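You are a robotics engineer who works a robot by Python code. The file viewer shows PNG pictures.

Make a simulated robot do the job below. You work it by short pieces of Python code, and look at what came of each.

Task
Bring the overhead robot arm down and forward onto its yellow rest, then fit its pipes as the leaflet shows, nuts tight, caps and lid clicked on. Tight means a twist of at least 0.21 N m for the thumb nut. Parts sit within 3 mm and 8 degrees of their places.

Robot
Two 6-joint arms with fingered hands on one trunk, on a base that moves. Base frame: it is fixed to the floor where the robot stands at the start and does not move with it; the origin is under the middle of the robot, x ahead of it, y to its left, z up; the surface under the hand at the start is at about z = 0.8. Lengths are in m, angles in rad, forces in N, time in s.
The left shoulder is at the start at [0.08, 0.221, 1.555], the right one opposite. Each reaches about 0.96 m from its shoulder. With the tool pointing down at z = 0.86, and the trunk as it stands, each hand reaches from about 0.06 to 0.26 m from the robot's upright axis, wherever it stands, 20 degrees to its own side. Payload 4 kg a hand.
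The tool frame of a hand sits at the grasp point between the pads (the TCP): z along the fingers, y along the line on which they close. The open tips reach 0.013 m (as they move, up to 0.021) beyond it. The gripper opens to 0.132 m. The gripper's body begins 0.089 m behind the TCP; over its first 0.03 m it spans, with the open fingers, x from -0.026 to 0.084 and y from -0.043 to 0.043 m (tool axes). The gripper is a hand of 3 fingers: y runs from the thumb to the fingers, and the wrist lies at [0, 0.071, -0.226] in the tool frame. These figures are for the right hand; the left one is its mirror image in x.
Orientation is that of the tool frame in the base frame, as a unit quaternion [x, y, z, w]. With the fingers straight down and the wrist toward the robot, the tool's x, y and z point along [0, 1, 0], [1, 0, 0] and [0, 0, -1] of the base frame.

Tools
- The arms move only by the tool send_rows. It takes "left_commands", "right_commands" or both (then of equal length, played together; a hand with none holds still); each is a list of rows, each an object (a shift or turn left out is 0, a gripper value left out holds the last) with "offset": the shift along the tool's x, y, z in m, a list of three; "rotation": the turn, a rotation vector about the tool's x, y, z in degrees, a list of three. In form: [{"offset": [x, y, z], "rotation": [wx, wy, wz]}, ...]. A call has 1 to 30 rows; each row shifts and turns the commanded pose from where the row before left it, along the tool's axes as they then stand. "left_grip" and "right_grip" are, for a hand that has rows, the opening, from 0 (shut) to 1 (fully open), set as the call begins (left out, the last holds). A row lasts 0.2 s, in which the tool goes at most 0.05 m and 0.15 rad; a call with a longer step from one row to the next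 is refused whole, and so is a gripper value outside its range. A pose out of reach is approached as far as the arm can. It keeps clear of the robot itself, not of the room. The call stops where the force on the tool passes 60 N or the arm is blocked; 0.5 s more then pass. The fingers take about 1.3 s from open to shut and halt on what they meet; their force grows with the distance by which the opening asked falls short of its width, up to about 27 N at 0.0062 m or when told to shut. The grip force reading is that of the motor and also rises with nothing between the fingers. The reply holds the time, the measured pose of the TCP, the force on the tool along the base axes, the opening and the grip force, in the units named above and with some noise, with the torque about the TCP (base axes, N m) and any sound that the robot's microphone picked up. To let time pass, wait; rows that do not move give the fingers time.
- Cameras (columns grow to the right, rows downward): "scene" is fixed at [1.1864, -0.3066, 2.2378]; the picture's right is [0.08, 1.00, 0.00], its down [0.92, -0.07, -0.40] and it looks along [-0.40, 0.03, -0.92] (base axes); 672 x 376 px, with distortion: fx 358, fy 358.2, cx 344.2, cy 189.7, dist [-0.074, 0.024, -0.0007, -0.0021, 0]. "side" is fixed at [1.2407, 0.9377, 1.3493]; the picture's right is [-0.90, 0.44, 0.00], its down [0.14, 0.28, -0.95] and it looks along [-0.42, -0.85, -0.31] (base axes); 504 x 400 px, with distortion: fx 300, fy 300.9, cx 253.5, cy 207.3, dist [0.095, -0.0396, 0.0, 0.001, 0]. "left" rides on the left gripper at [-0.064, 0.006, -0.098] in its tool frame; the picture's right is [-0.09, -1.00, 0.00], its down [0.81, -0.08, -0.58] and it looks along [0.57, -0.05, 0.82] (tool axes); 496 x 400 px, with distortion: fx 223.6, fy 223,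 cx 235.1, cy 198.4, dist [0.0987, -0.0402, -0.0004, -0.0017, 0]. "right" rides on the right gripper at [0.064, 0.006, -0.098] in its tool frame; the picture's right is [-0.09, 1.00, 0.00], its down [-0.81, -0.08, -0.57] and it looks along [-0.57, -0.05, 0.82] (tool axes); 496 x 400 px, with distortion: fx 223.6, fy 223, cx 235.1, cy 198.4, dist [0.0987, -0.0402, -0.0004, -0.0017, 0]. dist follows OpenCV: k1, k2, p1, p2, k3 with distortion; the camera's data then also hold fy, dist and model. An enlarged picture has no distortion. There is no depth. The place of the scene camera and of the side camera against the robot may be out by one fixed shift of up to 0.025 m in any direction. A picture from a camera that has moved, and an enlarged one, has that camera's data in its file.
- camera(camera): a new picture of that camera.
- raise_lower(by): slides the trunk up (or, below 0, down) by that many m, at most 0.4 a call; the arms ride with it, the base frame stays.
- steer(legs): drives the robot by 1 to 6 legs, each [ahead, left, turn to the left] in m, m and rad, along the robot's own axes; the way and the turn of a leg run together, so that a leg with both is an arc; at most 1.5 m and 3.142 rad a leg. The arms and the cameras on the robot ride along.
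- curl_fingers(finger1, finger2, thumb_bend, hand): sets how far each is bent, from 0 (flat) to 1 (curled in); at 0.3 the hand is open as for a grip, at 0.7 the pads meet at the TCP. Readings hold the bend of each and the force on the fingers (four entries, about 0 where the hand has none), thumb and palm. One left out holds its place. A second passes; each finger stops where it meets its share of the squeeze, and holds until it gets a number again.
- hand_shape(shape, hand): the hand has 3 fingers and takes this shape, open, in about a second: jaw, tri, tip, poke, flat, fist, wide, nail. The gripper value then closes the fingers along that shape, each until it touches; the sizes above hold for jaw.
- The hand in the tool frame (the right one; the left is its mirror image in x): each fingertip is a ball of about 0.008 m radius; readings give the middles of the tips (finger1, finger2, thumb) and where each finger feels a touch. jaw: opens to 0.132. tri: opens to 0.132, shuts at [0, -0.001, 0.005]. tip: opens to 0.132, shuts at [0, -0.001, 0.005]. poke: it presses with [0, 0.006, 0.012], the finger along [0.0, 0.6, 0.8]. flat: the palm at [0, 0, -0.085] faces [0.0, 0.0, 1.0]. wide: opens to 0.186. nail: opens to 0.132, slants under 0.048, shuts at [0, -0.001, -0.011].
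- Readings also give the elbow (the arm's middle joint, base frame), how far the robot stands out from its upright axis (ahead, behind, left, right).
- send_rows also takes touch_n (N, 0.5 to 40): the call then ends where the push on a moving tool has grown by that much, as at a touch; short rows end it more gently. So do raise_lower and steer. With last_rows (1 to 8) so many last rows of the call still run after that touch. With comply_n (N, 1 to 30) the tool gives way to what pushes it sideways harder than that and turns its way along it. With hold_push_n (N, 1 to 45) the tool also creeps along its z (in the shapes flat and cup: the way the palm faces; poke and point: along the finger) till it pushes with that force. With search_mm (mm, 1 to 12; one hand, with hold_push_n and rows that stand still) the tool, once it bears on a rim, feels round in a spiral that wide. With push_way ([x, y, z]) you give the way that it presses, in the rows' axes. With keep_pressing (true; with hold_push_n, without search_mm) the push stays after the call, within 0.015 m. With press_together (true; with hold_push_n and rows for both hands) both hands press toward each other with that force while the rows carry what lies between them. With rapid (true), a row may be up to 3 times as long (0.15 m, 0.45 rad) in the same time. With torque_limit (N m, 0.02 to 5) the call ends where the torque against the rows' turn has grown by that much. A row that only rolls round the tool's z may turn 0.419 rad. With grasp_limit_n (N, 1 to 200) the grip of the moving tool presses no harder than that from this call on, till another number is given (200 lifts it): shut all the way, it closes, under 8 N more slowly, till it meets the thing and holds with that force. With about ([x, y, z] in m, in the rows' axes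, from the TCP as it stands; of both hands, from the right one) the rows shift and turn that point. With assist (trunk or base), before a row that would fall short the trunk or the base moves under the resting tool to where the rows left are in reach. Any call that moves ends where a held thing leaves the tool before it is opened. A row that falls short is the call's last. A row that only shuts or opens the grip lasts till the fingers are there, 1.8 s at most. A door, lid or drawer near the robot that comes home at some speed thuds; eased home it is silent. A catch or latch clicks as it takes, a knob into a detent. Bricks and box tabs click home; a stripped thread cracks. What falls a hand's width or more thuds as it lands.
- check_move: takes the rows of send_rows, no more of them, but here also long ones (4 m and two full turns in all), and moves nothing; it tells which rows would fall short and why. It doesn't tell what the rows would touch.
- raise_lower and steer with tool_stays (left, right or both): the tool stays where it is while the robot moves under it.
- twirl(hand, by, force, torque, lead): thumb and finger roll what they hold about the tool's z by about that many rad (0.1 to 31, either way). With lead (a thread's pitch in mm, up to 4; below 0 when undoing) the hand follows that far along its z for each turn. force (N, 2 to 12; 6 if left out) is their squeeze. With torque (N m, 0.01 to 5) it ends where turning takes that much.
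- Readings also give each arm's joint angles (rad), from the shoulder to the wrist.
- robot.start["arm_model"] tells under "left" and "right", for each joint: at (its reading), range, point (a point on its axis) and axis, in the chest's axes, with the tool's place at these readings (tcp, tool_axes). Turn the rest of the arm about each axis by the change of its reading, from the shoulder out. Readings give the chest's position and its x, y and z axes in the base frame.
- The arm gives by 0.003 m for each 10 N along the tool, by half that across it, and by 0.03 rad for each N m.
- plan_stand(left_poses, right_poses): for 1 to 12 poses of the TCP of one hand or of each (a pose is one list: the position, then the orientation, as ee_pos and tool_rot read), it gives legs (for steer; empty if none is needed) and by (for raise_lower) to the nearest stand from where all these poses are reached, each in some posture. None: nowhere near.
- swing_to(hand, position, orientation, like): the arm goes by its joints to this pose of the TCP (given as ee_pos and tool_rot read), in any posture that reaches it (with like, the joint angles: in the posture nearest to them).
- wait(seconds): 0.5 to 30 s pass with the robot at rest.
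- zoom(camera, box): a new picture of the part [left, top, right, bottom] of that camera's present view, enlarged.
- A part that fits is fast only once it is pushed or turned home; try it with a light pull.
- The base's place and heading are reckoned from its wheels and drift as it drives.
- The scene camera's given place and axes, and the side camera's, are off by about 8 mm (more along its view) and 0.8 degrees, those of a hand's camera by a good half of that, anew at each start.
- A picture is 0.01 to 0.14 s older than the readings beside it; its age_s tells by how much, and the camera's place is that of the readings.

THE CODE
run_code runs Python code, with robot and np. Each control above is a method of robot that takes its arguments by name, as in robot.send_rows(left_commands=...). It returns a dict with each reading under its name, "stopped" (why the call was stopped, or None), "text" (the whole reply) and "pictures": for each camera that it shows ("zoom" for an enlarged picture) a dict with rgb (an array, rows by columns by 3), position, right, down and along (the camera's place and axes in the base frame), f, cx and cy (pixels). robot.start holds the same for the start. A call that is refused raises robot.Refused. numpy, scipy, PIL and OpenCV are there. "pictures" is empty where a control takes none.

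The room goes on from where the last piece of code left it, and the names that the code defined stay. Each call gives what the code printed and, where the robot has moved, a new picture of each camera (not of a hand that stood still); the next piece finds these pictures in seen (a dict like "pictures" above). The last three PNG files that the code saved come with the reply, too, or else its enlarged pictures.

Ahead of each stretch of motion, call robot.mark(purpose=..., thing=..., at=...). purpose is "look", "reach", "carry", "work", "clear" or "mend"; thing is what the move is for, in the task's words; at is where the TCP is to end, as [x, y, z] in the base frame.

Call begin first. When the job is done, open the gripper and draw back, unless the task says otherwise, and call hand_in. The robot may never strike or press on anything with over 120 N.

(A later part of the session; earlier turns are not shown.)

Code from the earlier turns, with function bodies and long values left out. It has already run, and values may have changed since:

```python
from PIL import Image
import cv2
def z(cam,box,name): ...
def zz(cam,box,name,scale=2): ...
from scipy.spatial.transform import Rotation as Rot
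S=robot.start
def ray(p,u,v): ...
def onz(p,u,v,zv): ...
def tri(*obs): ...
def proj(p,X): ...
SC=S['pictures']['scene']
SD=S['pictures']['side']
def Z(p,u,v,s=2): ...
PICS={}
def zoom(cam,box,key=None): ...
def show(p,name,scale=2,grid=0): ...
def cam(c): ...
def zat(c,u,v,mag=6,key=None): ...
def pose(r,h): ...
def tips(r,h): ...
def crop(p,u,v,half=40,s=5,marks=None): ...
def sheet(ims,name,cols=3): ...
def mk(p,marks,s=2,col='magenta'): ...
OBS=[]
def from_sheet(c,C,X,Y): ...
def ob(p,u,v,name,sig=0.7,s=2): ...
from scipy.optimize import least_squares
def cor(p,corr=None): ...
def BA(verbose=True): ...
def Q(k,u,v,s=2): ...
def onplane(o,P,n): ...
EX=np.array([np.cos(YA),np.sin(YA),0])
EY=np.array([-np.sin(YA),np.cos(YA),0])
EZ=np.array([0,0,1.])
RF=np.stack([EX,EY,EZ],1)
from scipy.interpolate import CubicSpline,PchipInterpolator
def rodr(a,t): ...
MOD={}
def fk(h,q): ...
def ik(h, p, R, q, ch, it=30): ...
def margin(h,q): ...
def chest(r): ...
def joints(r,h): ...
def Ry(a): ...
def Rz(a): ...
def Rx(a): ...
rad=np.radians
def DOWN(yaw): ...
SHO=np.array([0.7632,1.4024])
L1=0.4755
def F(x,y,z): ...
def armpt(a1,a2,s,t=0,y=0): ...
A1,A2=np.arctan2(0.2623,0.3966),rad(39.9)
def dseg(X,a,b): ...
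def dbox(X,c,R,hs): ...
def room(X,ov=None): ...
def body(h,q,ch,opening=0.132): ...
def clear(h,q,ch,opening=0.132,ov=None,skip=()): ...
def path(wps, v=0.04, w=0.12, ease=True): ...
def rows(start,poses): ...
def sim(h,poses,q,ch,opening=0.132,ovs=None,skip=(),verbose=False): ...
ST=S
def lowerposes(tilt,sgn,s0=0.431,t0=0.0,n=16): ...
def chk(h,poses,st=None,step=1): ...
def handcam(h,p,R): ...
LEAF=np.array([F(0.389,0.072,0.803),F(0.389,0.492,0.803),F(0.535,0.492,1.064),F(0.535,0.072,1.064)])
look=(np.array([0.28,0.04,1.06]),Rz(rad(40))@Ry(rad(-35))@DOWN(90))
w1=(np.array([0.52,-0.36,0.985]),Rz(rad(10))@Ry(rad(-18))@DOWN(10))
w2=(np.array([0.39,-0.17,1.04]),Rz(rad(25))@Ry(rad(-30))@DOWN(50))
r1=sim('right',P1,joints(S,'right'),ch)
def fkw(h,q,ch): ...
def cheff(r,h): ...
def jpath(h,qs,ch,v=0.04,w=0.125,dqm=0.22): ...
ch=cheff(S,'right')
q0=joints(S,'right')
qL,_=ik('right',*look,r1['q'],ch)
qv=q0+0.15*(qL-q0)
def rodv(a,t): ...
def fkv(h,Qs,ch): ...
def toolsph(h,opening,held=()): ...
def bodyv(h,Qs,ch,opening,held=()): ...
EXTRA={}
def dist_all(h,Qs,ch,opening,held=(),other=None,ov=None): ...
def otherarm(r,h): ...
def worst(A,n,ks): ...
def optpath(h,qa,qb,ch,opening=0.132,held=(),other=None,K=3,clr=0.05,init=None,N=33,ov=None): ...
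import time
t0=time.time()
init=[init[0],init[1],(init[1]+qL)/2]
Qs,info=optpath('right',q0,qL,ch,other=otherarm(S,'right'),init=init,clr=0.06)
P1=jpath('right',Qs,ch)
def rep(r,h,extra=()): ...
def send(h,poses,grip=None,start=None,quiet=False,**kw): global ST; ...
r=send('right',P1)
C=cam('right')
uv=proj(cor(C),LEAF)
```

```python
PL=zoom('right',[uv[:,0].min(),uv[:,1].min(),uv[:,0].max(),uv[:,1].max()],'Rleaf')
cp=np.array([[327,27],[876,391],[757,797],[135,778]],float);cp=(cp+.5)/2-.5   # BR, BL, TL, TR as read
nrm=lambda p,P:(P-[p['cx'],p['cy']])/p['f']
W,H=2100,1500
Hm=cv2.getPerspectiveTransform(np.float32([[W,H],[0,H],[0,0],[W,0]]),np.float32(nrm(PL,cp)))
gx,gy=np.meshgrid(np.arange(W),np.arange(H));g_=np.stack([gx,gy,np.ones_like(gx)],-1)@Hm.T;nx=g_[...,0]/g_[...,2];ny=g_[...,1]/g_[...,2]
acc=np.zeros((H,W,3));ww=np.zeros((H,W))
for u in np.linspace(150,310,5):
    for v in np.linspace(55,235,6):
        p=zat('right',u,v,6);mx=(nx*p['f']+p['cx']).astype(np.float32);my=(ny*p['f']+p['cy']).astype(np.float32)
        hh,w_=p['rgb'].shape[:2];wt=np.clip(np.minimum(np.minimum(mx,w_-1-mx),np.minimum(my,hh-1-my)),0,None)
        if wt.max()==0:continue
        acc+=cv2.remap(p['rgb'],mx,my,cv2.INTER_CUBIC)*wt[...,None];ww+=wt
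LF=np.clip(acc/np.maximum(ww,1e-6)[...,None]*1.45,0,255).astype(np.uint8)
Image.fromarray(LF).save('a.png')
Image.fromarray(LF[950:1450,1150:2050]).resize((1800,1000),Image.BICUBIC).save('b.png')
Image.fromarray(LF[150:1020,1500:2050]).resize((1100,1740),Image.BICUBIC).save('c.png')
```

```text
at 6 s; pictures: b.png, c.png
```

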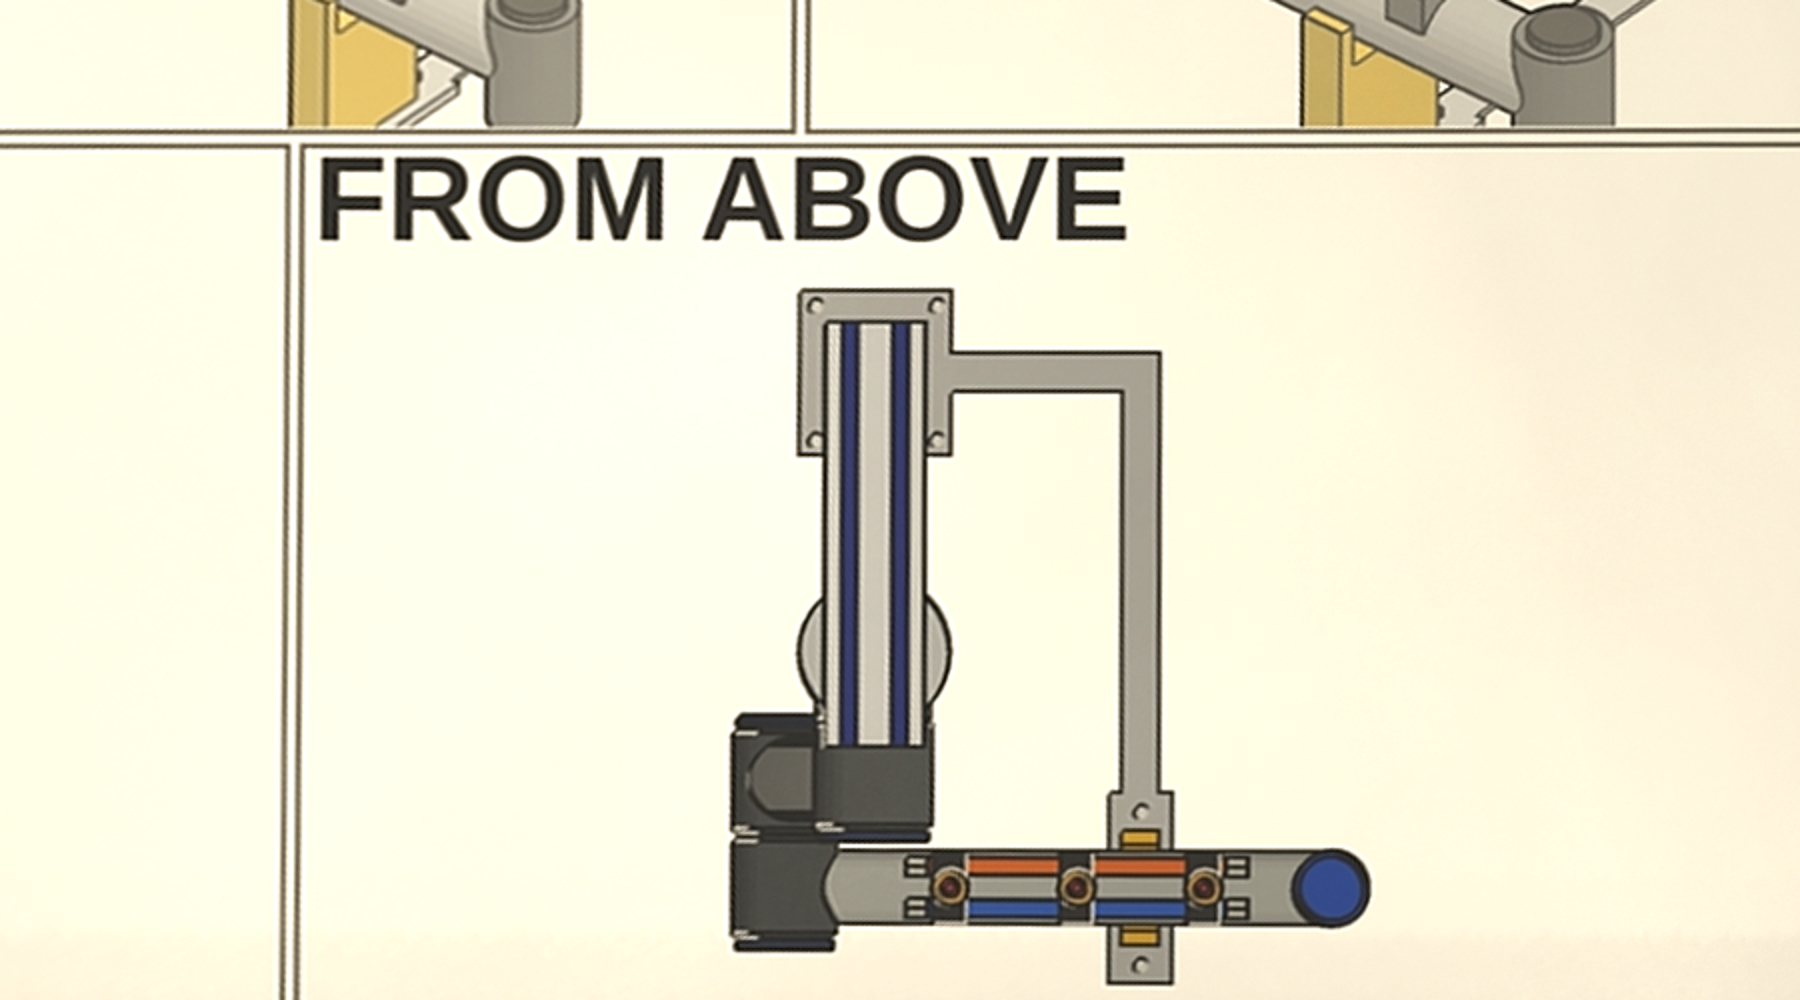

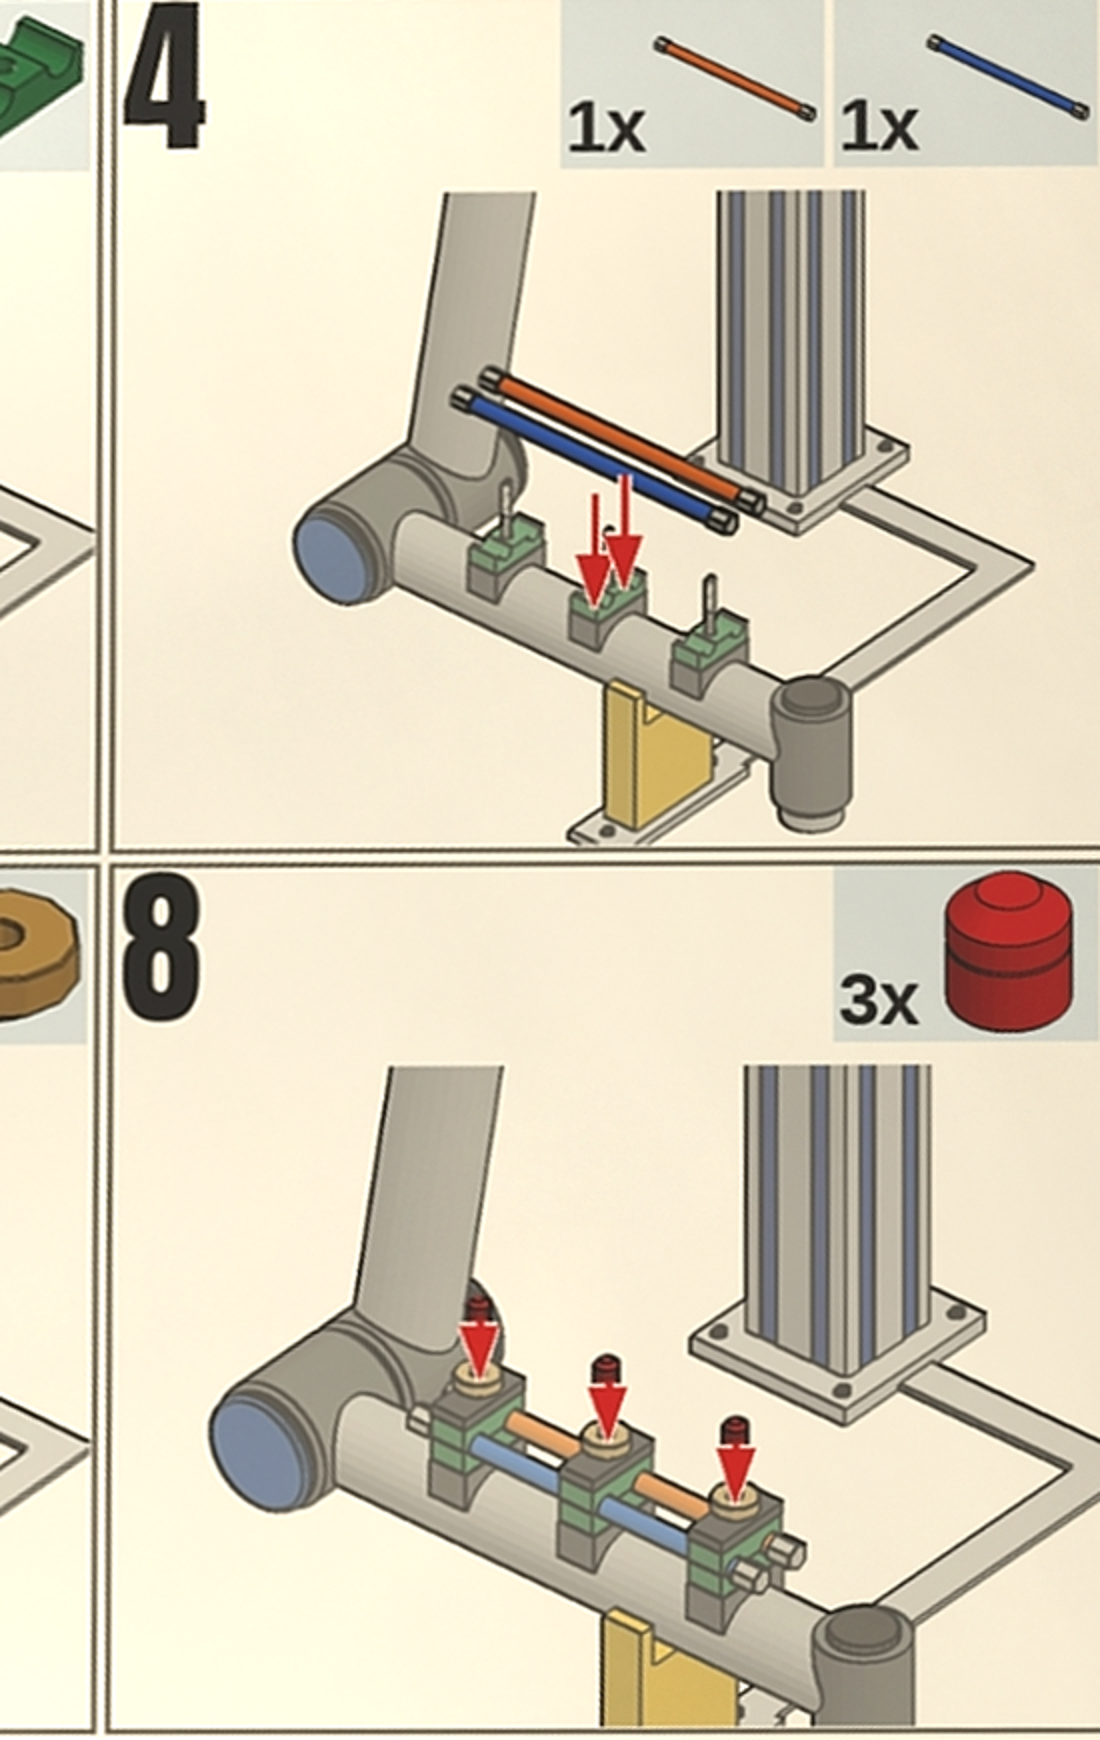

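View /workdir/runs/start0/a.png

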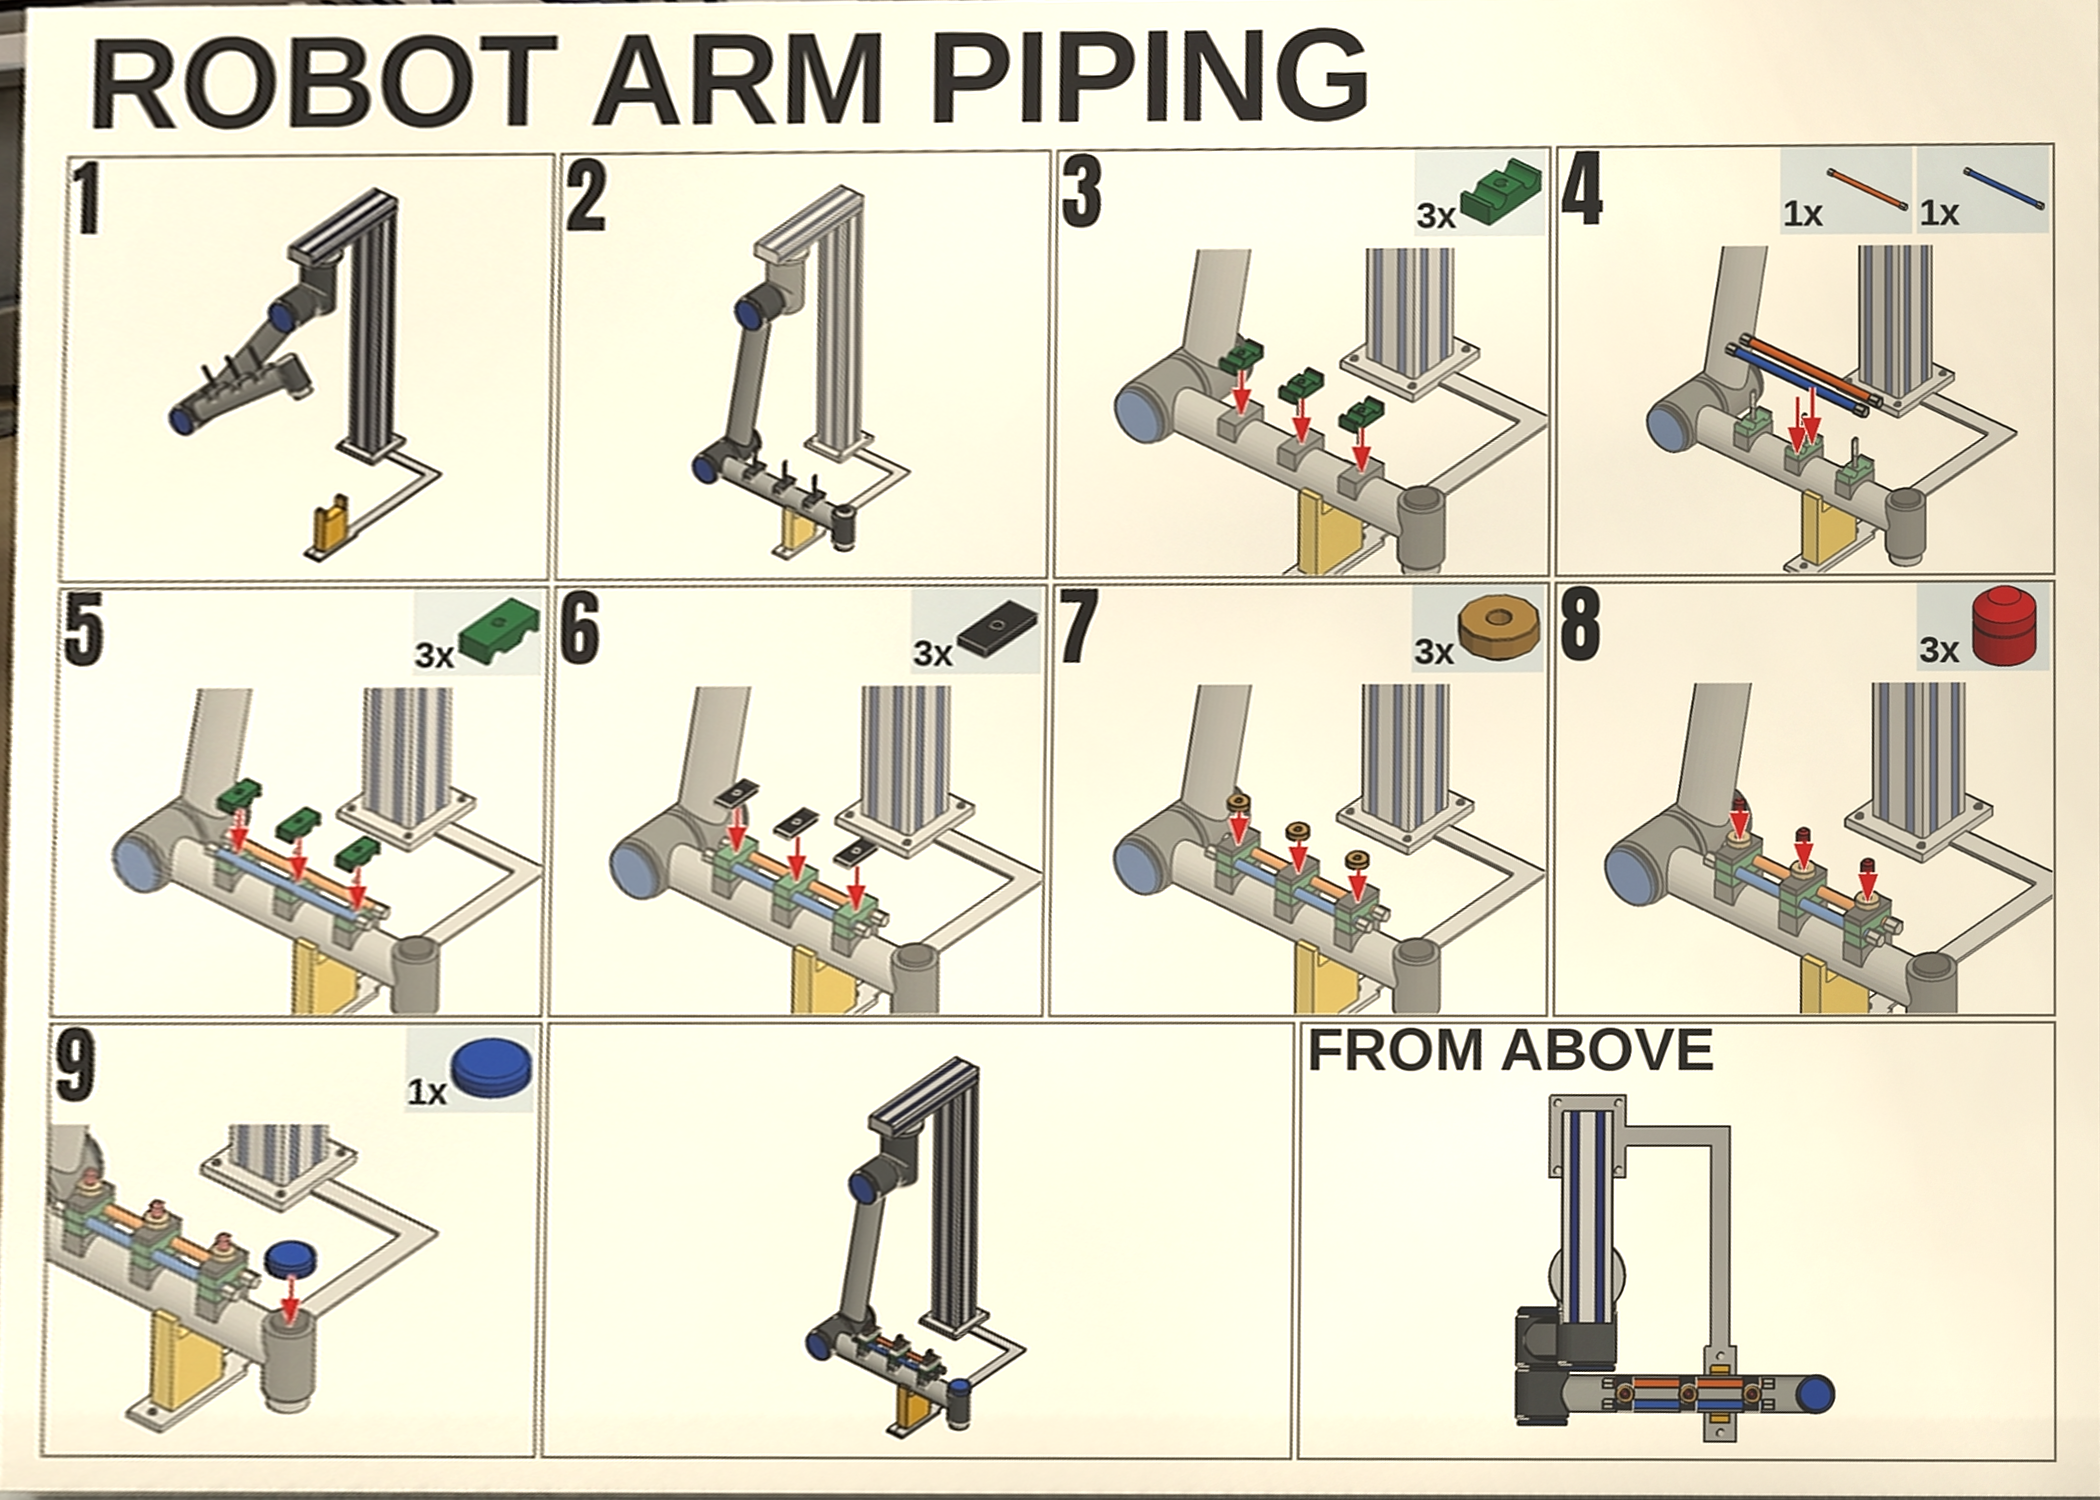

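```python
for u,v,n in[(120,88,'pl1'),(124,407,'up1'),(143,541,'up3')]:ob(PICS['Rleaf'],u,v,n,1.2)
s=BA()
A1F=np.arcsin((0.8330-SHO[0])/L1);print(A1F)
def lowpose(a1,a2,tilt=20,s0=0.420):
    zt=RF@np.array([np.cos(a2+rad(tilt)),0,-np.sin(a2+rad(tilt))]);return (armpt(a1,a2,s0,0),np.stack([np.cross(EY,zt),EY,zt],1))
def lowang(t):
    u=np.clip(t/0.93,0,1);sm=0.55*u+0.45*(3*u*u-2*u**3)
    return A1+(A1F-A1)*sm, A2*(1-t)
ts=np.linspace(0,1,15);ovs=[lowang(t) for t in ts];ps=[lowpose(*o) for o in ovs]
ch=cheff(ST,'right');q0=joints(ST,'right')
g=ps[0];pre=(g[0]-0.07*g[1][:,2],g[1])
qg,_=ik('right',*g,np.array([-0.14,0.56,1.8,-0.83,-1.87,-1.64]),ch);qp,_=ik('right',*pre,qg,ch);print(qg,qp,margin('right',qp))
Qs,info=optpath('right',q0,qp,ch,opening=0.1,other=otherarm(ST,'right'),clr=0.06);print(info)
qm,_=ik('right',(g[0]+pre[0])/2,g[1],qg,ch)
P2=jpath('right',np.vstack([Qs[:-3],qp,qm,qg]),ch);print(len(P2));print(np.array([p[0] for p in P2]))
print(sim('right',P2,q0,ch,0.1))
print(sim('right',ps,qg,ch,0.06,ovs,skip=[('finger','ovwr'),('finger','ovfore')],verbose=True))
print(chk('right',P2[1::2]+ps))
```

```text
scene cap3 [-1.0928 -0.0175]
right up3 [0.3081 7.6016]
rms 0.6167658082059813
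{'scene': array([-0.0006, -0.003 ,  0.02  , -0.0135,  0.0081,  0.0008]), 'side': array([ 0.0109,  0.0113, -0.0002, -0.0107,  0.0007,  0.0021]), 'left': array([ 0.0013, -0.0012, -0.0069,  0.0054, -0.0016,  0.004 ]), 'right': array([ 0.0017,  0.0046,  0.0039,  0.003 ,  0.0032, -0.002 ])}
0.1473252136127623
[-0.141   0.5684  1.7725 -0.8268 -1.8585 -1.625 ] [-0.1556  0.6135  1.9277 -0.8926 -1.9967 -1.7802] [1.7119 1.5507 0.6379 1.9697 0.0105 1.2217]
{'cost': np.float64(0.436), 'clear_mid': (0.076, 28, 'finger', 'ovwr'), 'clear': (0.037, 40, 'finger', 'ovwr'), 'margin': array([0.5135, 0.7769, 0.1393, 1.7143, 0.0105, 1.0976]), 'len': 0.565}
18
[[ 0.2931  0.0327  1.0744]
 [ 0.3188  0.0153  1.097 ]
 [ 0.3432 -0.0046  1.119 ]
 [ 0.3669 -0.0257  1.1407]
 [ 0.3907 -0.0468  1.1622]
 [ 0.4147 -0.0672  1.1842]
 [ 0.4382 -0.0868  1.2075]
 [ 0.4603 -0.106   1.2323]
 [ 0.4808 -0.1257  1.2582]
 [ 0.5002 -0.1464  1.2841]
 [ 0.5202 -0.1679  1.3089]
 [ 0.5441 -0.1889  1.3302]
 [ 0.5766 -0.2052  1.3416]
 [ 0.613  -0.2147  1.3415]
 [ 0.6422 -0.2223  1.3436]
 [ 0.6639 -0.2254  1.3216]
 [ 0.6835 -0.2266  1.2885]
 [ 0.6912 -0.2271  1.2752]]
{'q': array([-0.141 ,  0.5684,  1.7725, -0.8268, -1.8585, -1.625 ]), 'margin': array([0.5666, 0.7863, 0.1394, 1.7145, 0.0359, 1.0993]), 'err': np.float64(0.0), 'dq': np.float64(0.14), 'clear': (0.01899901352461162, 'finger', 'ovwr', 16), 'n': 18}
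0 [ 0.6912 -0.2271  1.2752] [-0.141   0.5684  1.7725 -0.8268 -1.8585 -1.625 ] 0.0001 (0.033022545232330766, 'palm', 'ovwr')
1 [ 0.6696 -0.2258  1.2532] [-0.154   0.4591  1.8672 -0.83   -1.8174 -1.5749] 0.0 (0.033016324899834276, 'palm', 'ovwr')
2 [ 0.6462 -0.2244  1.2294] [-0.1696  0.3426  1.9511 -0.8345 -1.766  -1.5106] 0.0 (0.033017395917885606, 'palm', 'ovwr')
3 [ 0.6215 -0.223   1.2042] [-0.1882  0.2207  2.0213 -0.8424 -1.704  -1.4306] 0.0 (0.03301924759910414, 'palm', 'ovwr')
4 [ 0.5959 -0.2215  1.1781] [-0.2105  0.0958  2.0748 -0.8564 -1.6329 -1.3336] 0.0 (0.033021779061301076, 'palm', 'ovwr')
5 [ 0.5698 -0.22    1.1515] [-0.2371 -0.0284  2.1091 -0.8796 -1.5555 -1.2186] 0.0 (0.033024671374498674, 'palm', 'ovwr')
6 [ 0.5435 -0.2184  1.1248] [-0.2691 -0.1473  2.1227 -0.9147 -1.4773 -1.0854] 0.0 (0.03302756821788036, 'palm', 'ovwr')
7 [ 0.5177 -0.2169  1.0983] [-0.3074 -0.2558  2.1148 -0.9633 -1.4053 -0.9345] 0.0 (0.033030279638612686, 'palm', 'ovwr')
8 [ 0.4929 -0.2155  1.0724] [-0.353  -0.3491  2.0858 -1.0242 -1.3472 -0.7684] 0.0 (0.033032661772805436, 'palm', 'ovwr')
9 [ 0.4695 -0.2141  1.047 ] [-0.4068 -0.4235  2.0372 -1.0935 -1.3095 -0.5916] 0.0 (0.03303445673068009, 'palm', 'ovwr')
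10 [ 0.4482 -0.2129  1.0224] [-0.4688 -0.4769  1.9707 -1.1642 -1.296  -0.4106] 0.0 (0.03303552106130135, 'palm', 'ovwr')
11 [ 0.4295 -0.2118  0.9986] [-0.5375 -0.5088  1.8883 -1.229  -1.3057 -0.2324] 0.0 (0.033035583885231326, 'palm', 'ovwr')
12 [ 0.4139 -0.2108  0.9754] [-0.6094 -0.5198  1.7915 -1.2824 -1.333  -0.0625] 0.0 (0.033033612010743396, 'palm', 'ovwr')
13 [ 0.4021 -0.2102  0.953 ] [-0.6778 -0.5112  1.681  -1.3238 -1.3688  0.096 ] 0.0 (0.03302899594226176, 'palm', 'ovwr')
14 [ 0.4014 -0.2101  0.9321] [-0.7001 -0.4747  1.5551 -1.3711 -1.3748  0.2291] 0.0 (0.033018832506582066, 'palm', 'ovwr')
{'q': array([-0.7001, -0.4747,  1.5551, -1.3711, -1.3748,  0.2291]), 'margin': array([1.1674, 0.6321, 0.4429, 1.4913, 0.1486, 1.377 ]), 'err': np.float64(0.0001), 'dq': np.float64(0.18), 'clear': (0.033016324899834276, 'palm', 'ovwr', 1), 'n': 15}
every row is in reach
at 6 s; pictures: scene, side
```

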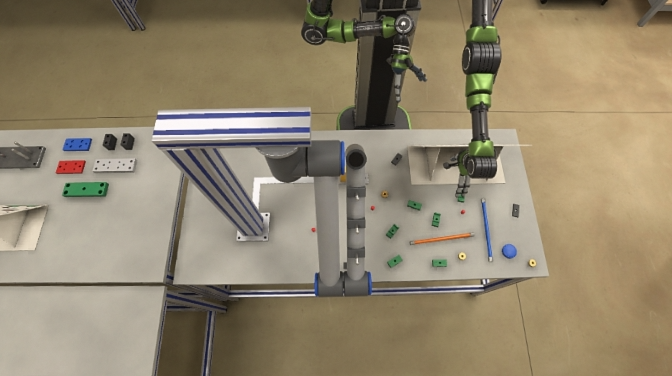

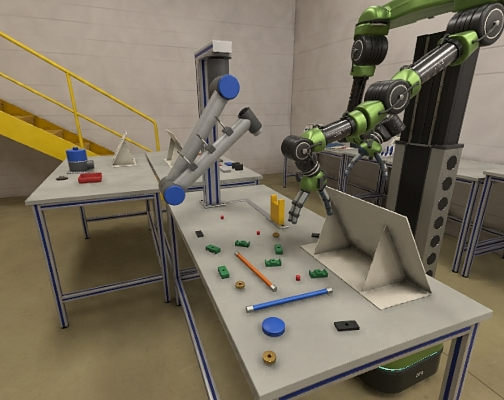

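```python
OBS[:]=[o for o in OBS if not(o[0] is PICS['Rleaf'] and o[3]=='up3')];s=BA(False)
pre=(g[0]-0.075*EX+0.02*EZ,g[1]);qp,_=ik('right',*pre,qg,ch);qm,_=ik('right',(g[0]+pre[0])/2,g[1],qg,ch)
Qs,info=optpath('right',q0,qp,ch,opening=0.115,other=otherarm(ST,'right'),clr=0.06);print(info)
P2=jpath('right',np.vstack([Qs[:-3],qp,qm,qg]),ch,v=0.038)
rr=sim('right',P2,q0,ch,0.115);print(rr)
assert rr['clear'][0]>0.015 and rr['margin'].min()>0.02
robot.mark(purpose='reach',thing='overhead robot arm',at=g[0].tolist())
r=send('right',P2,grip=0.87)
```

```text
{'cost': np.float64(0.346), 'clear_mid': (0.075, 28, 'finger', 'ovwr'), 'clear': (0.044, 40, 'finger', 'ovwr'), 'margin': array([0.5135, 0.7769, 0.139 , 1.7764, 0.0191, 1.2131]), 'len': 0.504}
{'q': array([-0.141 ,  0.5684,  1.7725, -0.8268, -1.8585, -1.625 ]), 'margin': array([0.5684, 0.7815, 0.1392, 1.7766, 0.0311, 1.2153]), 'err': np.float64(0.0), 'dq': np.float64(0.14), 'clear': (0.02352640493136959, 'finger', 'ovwr', 16), 'n': 17}
t 9.5 stop: None | right [ 0.6884 -0.2281  1.2744] F [0.0, -0.3, -0.8] M [0.0, 0.03, 0.0] w 0.1159 gf 0.1 | right joints allow a turn about the tool's z of: [0.175, -1.396]
   err [-2.7542 -1.0368 -0.7678] mm [ 0.0343  0.0517 -0.3219] deg; chest [0.0065, -0.0006, 1.5546]
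at 10 s; pictures: scene, right, side
```

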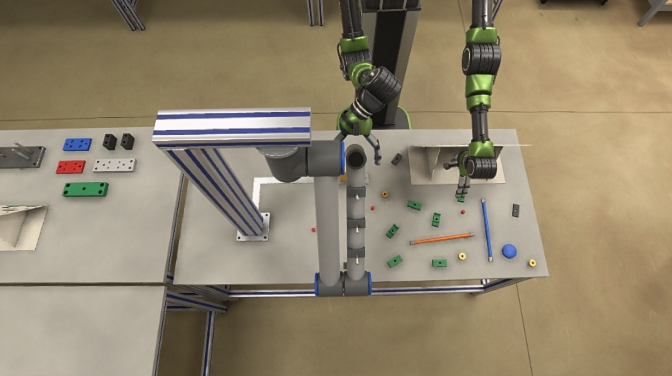

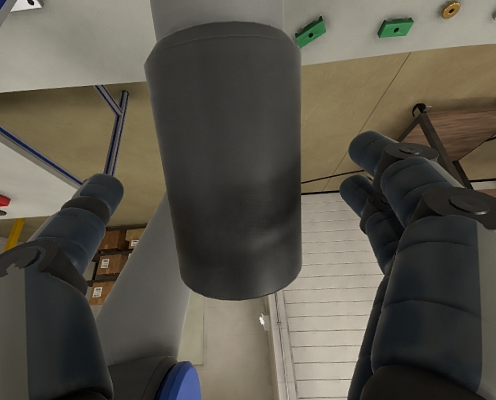

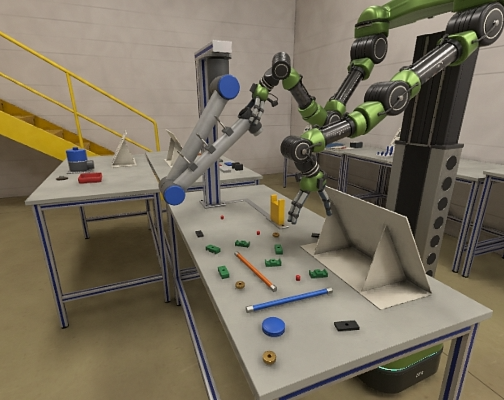

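```python
r=send('right',[g],grip=0.0);print(r['right_finger forces'],r['right_fingertips'],r['right_bend'])
if r['right_width']>0.04 and not r['stopped']:
    robot.mark(purpose='work',thing='overhead robot arm',at=ps[-1][0].tolist())
    tt=[0.01,0.03,0.055,0.085,0.115,0.14,0.15]
    r=send('right',[lowpose(*lowang(t)) for t in tt],start=g);print(r['right_finger forces'],r['right_fingertips'])
def armstate(a1,a2,show_=True,name='a.png'):
    C=cor(SD);pts=[armpt(a1,a2,s,0.1015) for s in(.33,.23,.13)]+[armpt(a1,a2,0,0,0.0505),armpt(a1,a2,0.431,0.0396)]
    uv=proj(C,pts);p=zoom('side',[uv[:,0].min()-20,uv[:,1].min()-20,uv[:,0].max()+25,uv[:,1].max()+25]);mk(p,proj(cor(p),pts)).save(name);return p
p=armstate(*lowang(0.15))
```

```text
t 10.3 stop: None | right [ 0.6919 -0.2253  1.2755] F [0.1, -1.1, 0.0] M [0.03, -0.04, -0.01] w 0.099 gf 0.1 | right joints allow a turn about the tool's z of: [0.175, -1.396]
   err [0.6933 1.7788 0.2976] mm [0.0014 0.0821 0.2656] deg; chest [0.0063, -0.0006, 1.5546]
[0.0, 0.0, 0.0, 0.0, 0.1, 0.0] [[0.0123, 0.0561, 0.0046], [-0.0117, 0.0564, 0.0053], [-0.0005, -0.0587, 0.0054]] [0.41, 0.41, 0.39]
t 12.5 stop: None | right [ 0.6465 -0.2242  1.2278] F [0.2, -0.1, 0.2] M [-0.03, 0.03, -0.01] w 0.0425 gf 0.6 | right joints allow a turn about the tool's z of: [0.349, -1.396]
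   err [2.7054 0.1036 0.8717] mm [-0.0982 -0.1658  0.3062] deg; chest [0.0051, 0.0003, 1.5547]
[0.8, 0.0, 0.0, 0.0, 0.8, 0.0] [[0.0118, 0.0262, 0.0046], [-0.0118, 0.0339, 0.0048], [-0.0001, -0.0316, 0.0056]]
at 12 s; pictures: scene, right, side, a.png
```

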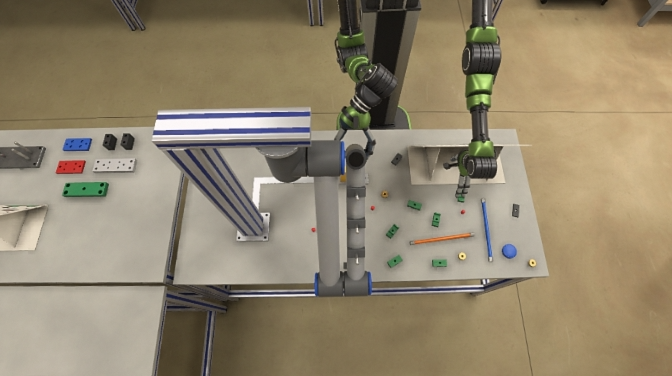

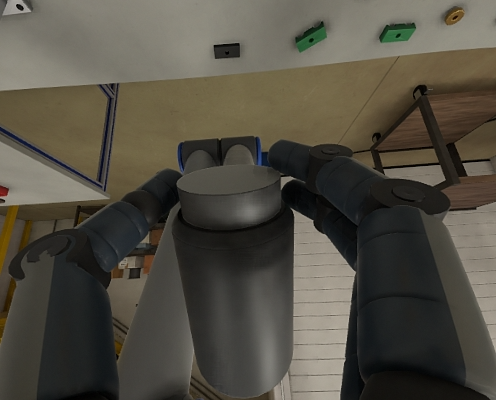

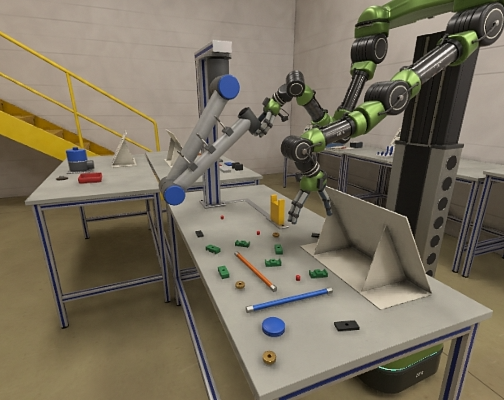

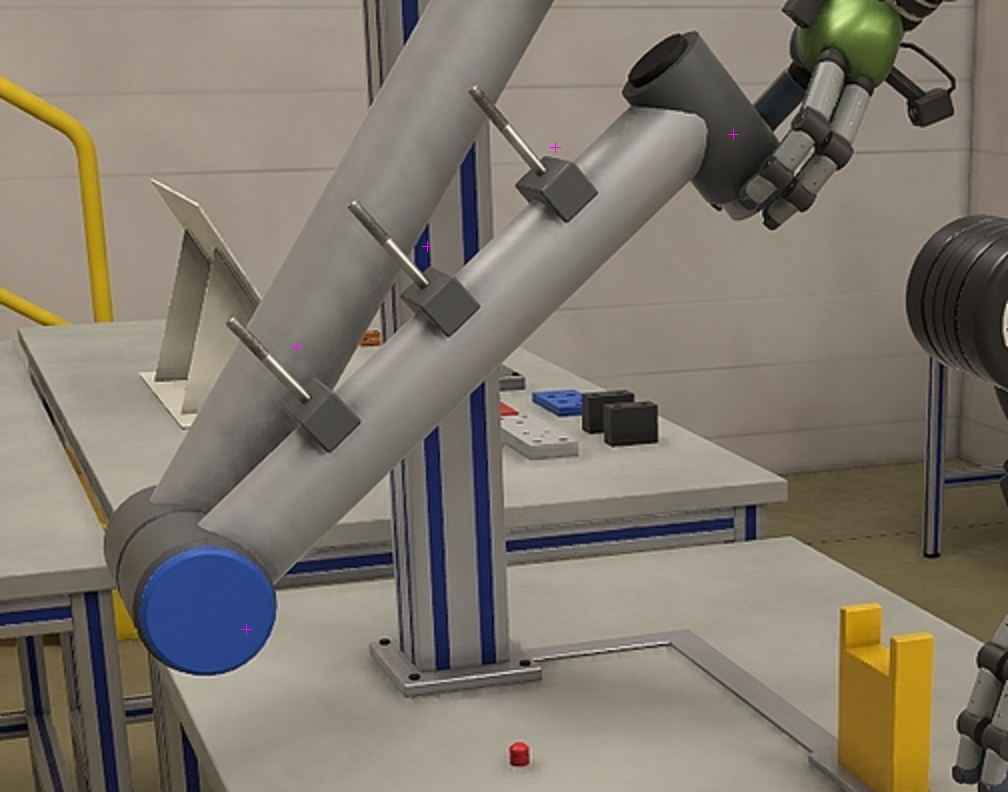

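```python
ZR={'offset':[0,0,0],'rotation':[0,0,0]}
def grip(h,val,n=1,**kw):
    global ST
    ST=robot.send_rows(**{h+'_commands':[dict(ZR) for _ in range(n)],h+'_grip':float(val)},**kw);rep(ST,h,('finger forces','fingertips'));return ST
robot.mark(purpose='mend',thing='overhead robot arm',at=g[0].tolist())
r=grip('right',0.68)
if r['right_width']>0.078:
    r=send('right',path([pose(ST,'right'),g],v=0.025))
    r=grip('right',0.0)
```

```text
t 13.8 stop: None | right [ 0.6466 -0.2241  1.2279] F [-0.1, -0.4, 0.6] M [0.02, 0.01, 0.03] w 0.089 gf 0.0 ('finger forces', [0.0, 0.1, 0.1, 0.0, 0.1, 0.0]) ('fingertips', [[0.0122, 0.0518, 0.0053], [-0.0117, 0.0529, 0.0047], [0.0003, -0.0544, 0.0041]]) | right joints allow a turn about the tool's z of: [0.349, -1.396]
t 15.2 stop: None | right [ 0.6896 -0.2254  1.2749] F [-0.1, 0.9, -0.9] M [-0.03, 0.0, 0.01] w 0.0884 gf 0.0 | right joints allow a turn about the tool's z of: [0.175, -1.396]
   err [-1.6067  1.6788 -0.3024] mm [-0.0135  0.304  -0.0976] deg; chest [0.0053, 0.0004, 1.5547]
t 17.4 stop: None | right [ 0.6916 -0.2271  1.2727] F [1.6, -1.3, 0.3] M [0.13, -0.05, -0.01] w 0.0513 gf 26.8 ('finger forces', [12.1, 12.7, 0.1, 0.1, 26.3, 0.0]) ('fingertips', [[0.0118, 0.0336, 0.0052], [-0.012, 0.0328, 0.0047], [0.0, -0.0336, 0.0031]]) | right joints allow a turn about the tool's z of: [0.175, -1.396]
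at 17 s; pictures: scene, right, side
```

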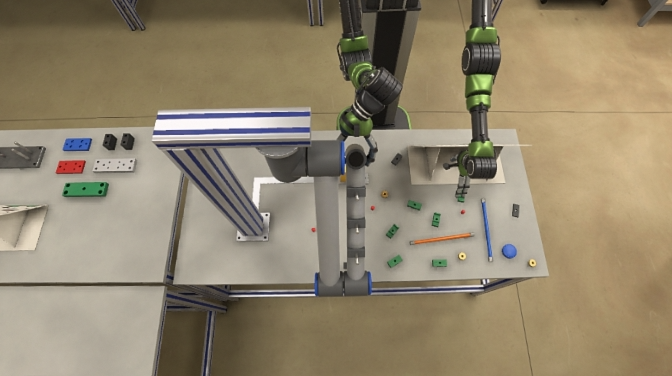

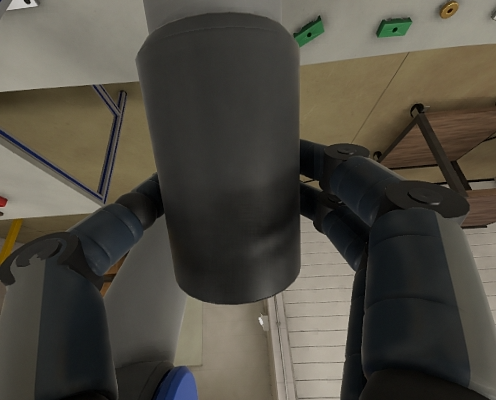

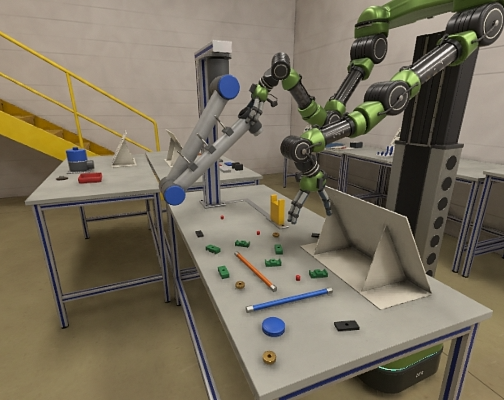

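```python
robot.mark(purpose='work',thing='overhead robot arm',at=ps[-1][0].tolist())
tt=[0.008,0.022,0.042,0.066,0.09,0.115,0.135,0.15]
r=send('right',[lowpose(*lowang(t)) for t in tt],start=g);print(r['right_finger forces'],r['right_fingertips'])
p=armstate(*lowang(0.15))
```

```text
t 19.5 stop: None | right [ 0.6474 -0.2238  1.2262] F [8.8, -2.5, 2.2] M [0.17, -0.03, -0.01] w 0.0513 gf 26.8 | right joints allow a turn about the tool's z of: [0.349, -1.396]
   err [ 3.6054  0.5036 -0.7283] mm [ 0.0082 -0.1689 -0.0206] deg; chest [0.0058, -0.0001, 1.5548]
[12.5, 13.8, 0.0, 0.0, 26.5, 0.0] [[0.0118, 0.0336, 0.0052], [-0.012, 0.0328, 0.0047], [0.0, -0.0336, 0.0031]]
at 19 s; pictures: scene, right, side, a.png
```

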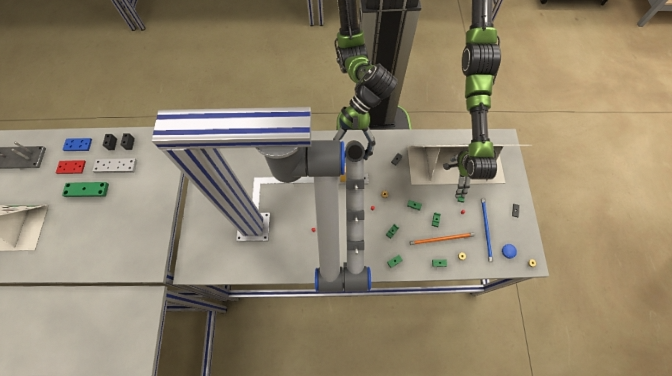

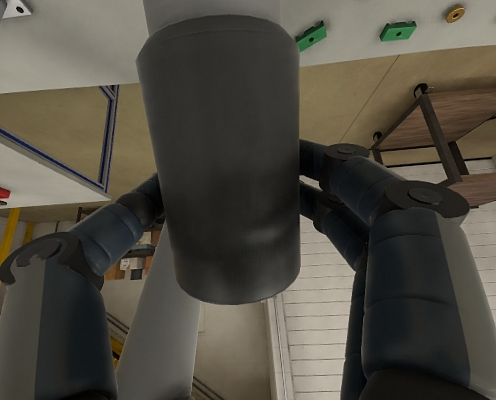

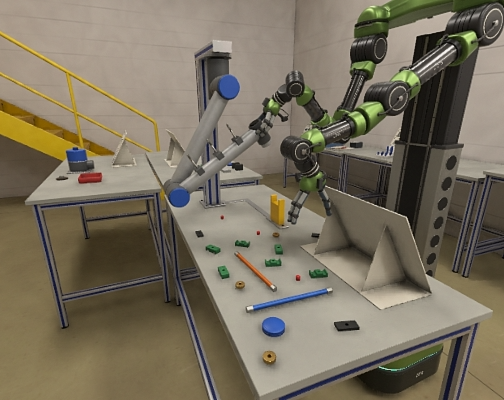

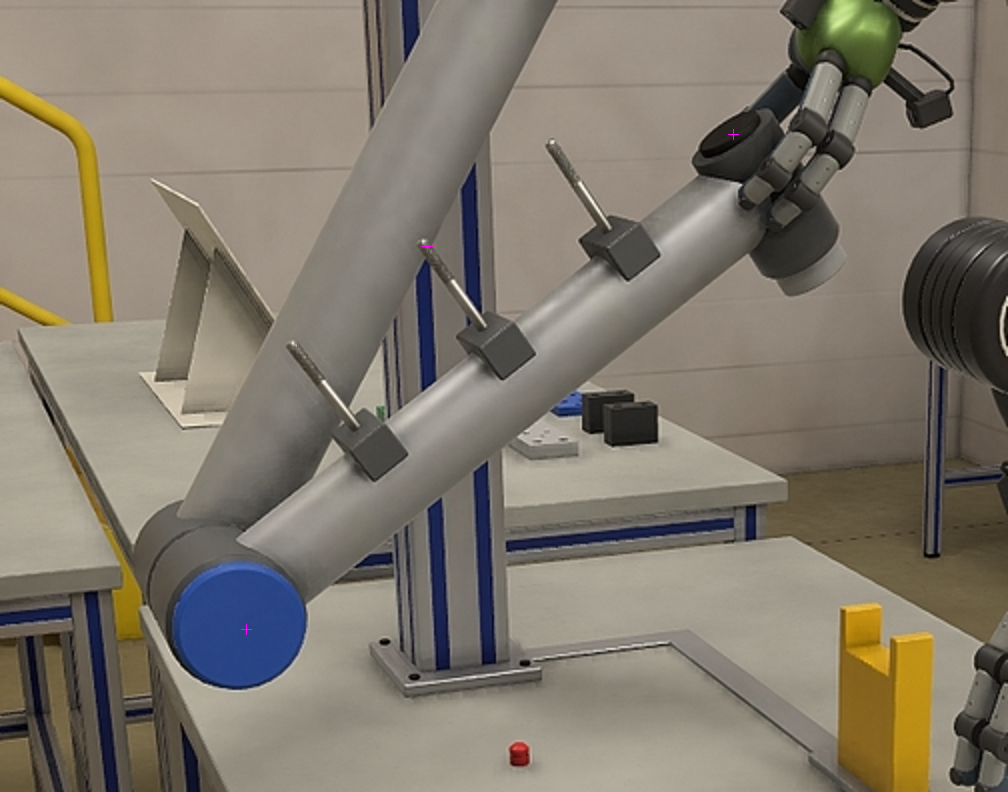

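```python
cm=lowpose(*lowang(0.15))
tt=np.r_[0.165,0.19,np.linspace(0.225,0.85,18),0.875,0.895]
r=send('right',[lowpose(*lowang(t)) for t in tt],start=cm);cm=lowpose(*lowang(0.895));print(r['right_finger forces'],r['right_fingertips'],lowang(0.895))
p=armstate(*lowang(0.895))
```

```text
t 24.4 stop: None | right [ 0.413  -0.2092  0.9642] F [15.9, -5.7, 3.5] M [0.08, -0.06, 0.02] w 0.0513 gf 27.0 | right joints allow a turn about the tool's z of: [2.443, -1.571]
   err [5.8455 1.2518 0.7547] mm [ 0.2562 -0.5282 -0.0224] deg; chest [0.0058, -0.0017, 1.5551]
[12.2, 12.7, 0.1, 0.0, 27.6, 0.1] [[0.0118, 0.0336, 0.0052], [-0.012, 0.0328, 0.0047], [-0.0008, -0.0345, 0.0041]] (np.float64(0.15718531422183002), np.float64(0.07312056901230242))
at 24 s; pictures: scene, right, side, a.png
```

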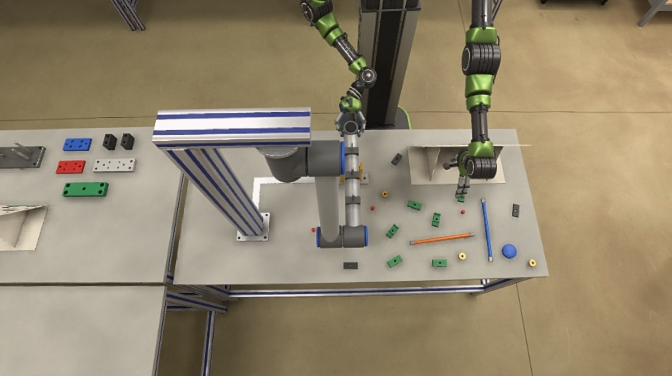

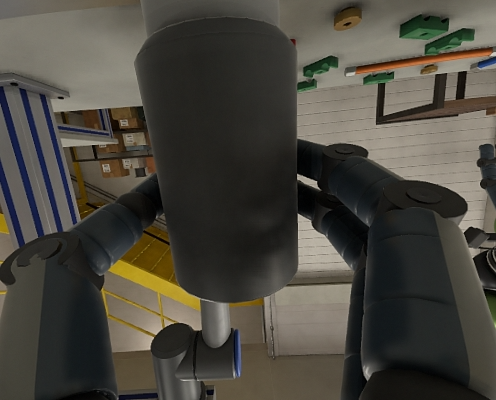

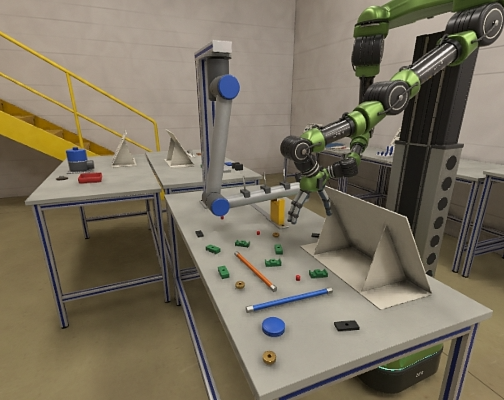

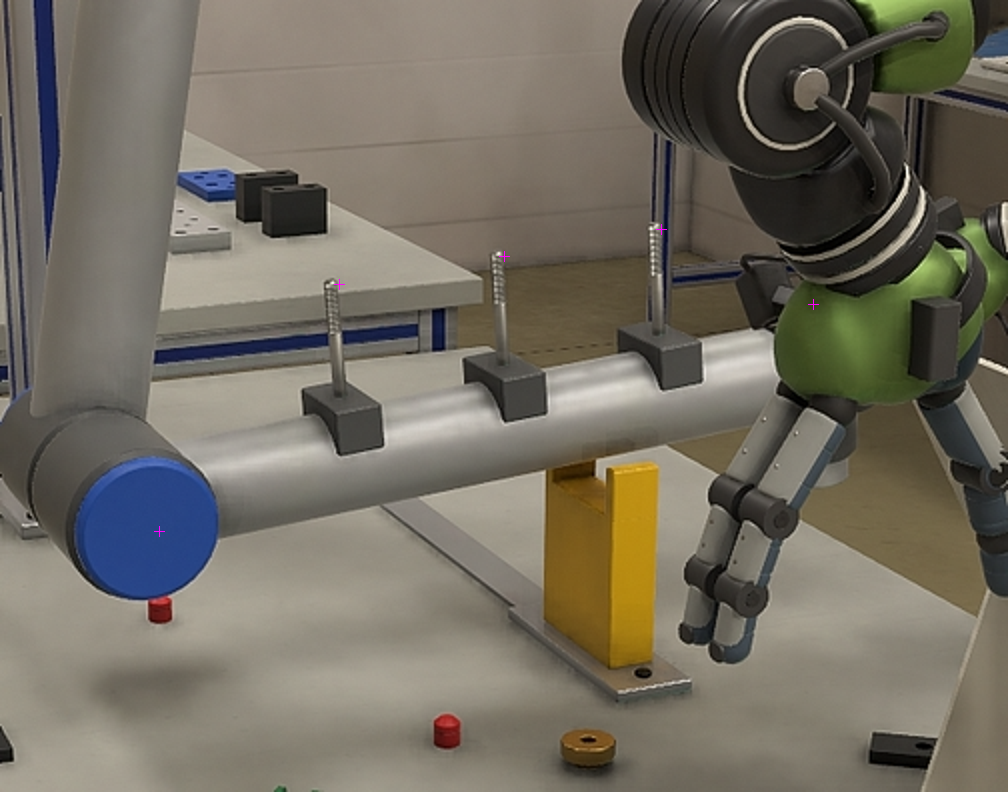

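```python
def studviews(a1,a2,name='a.png'):
    ims=[];out=[]
    for c,C in(('side',SD),('scene',SC)):
        for s_ in(.33,.23,.13):
            X=armpt(a1,a2,s_,0.1015);u=proj(cor(C),X)[0];p=zat(c,*u,6);w=proj(cor(p),X)[0];ims.append(crop(p,*w,half=30,s=6,marks=[w]));out.append((p,w))
    sheet(ims,name,3);return out
sv=studviews(0.167,0.076)
```

```text
at 24 s; pictures: a.png
```

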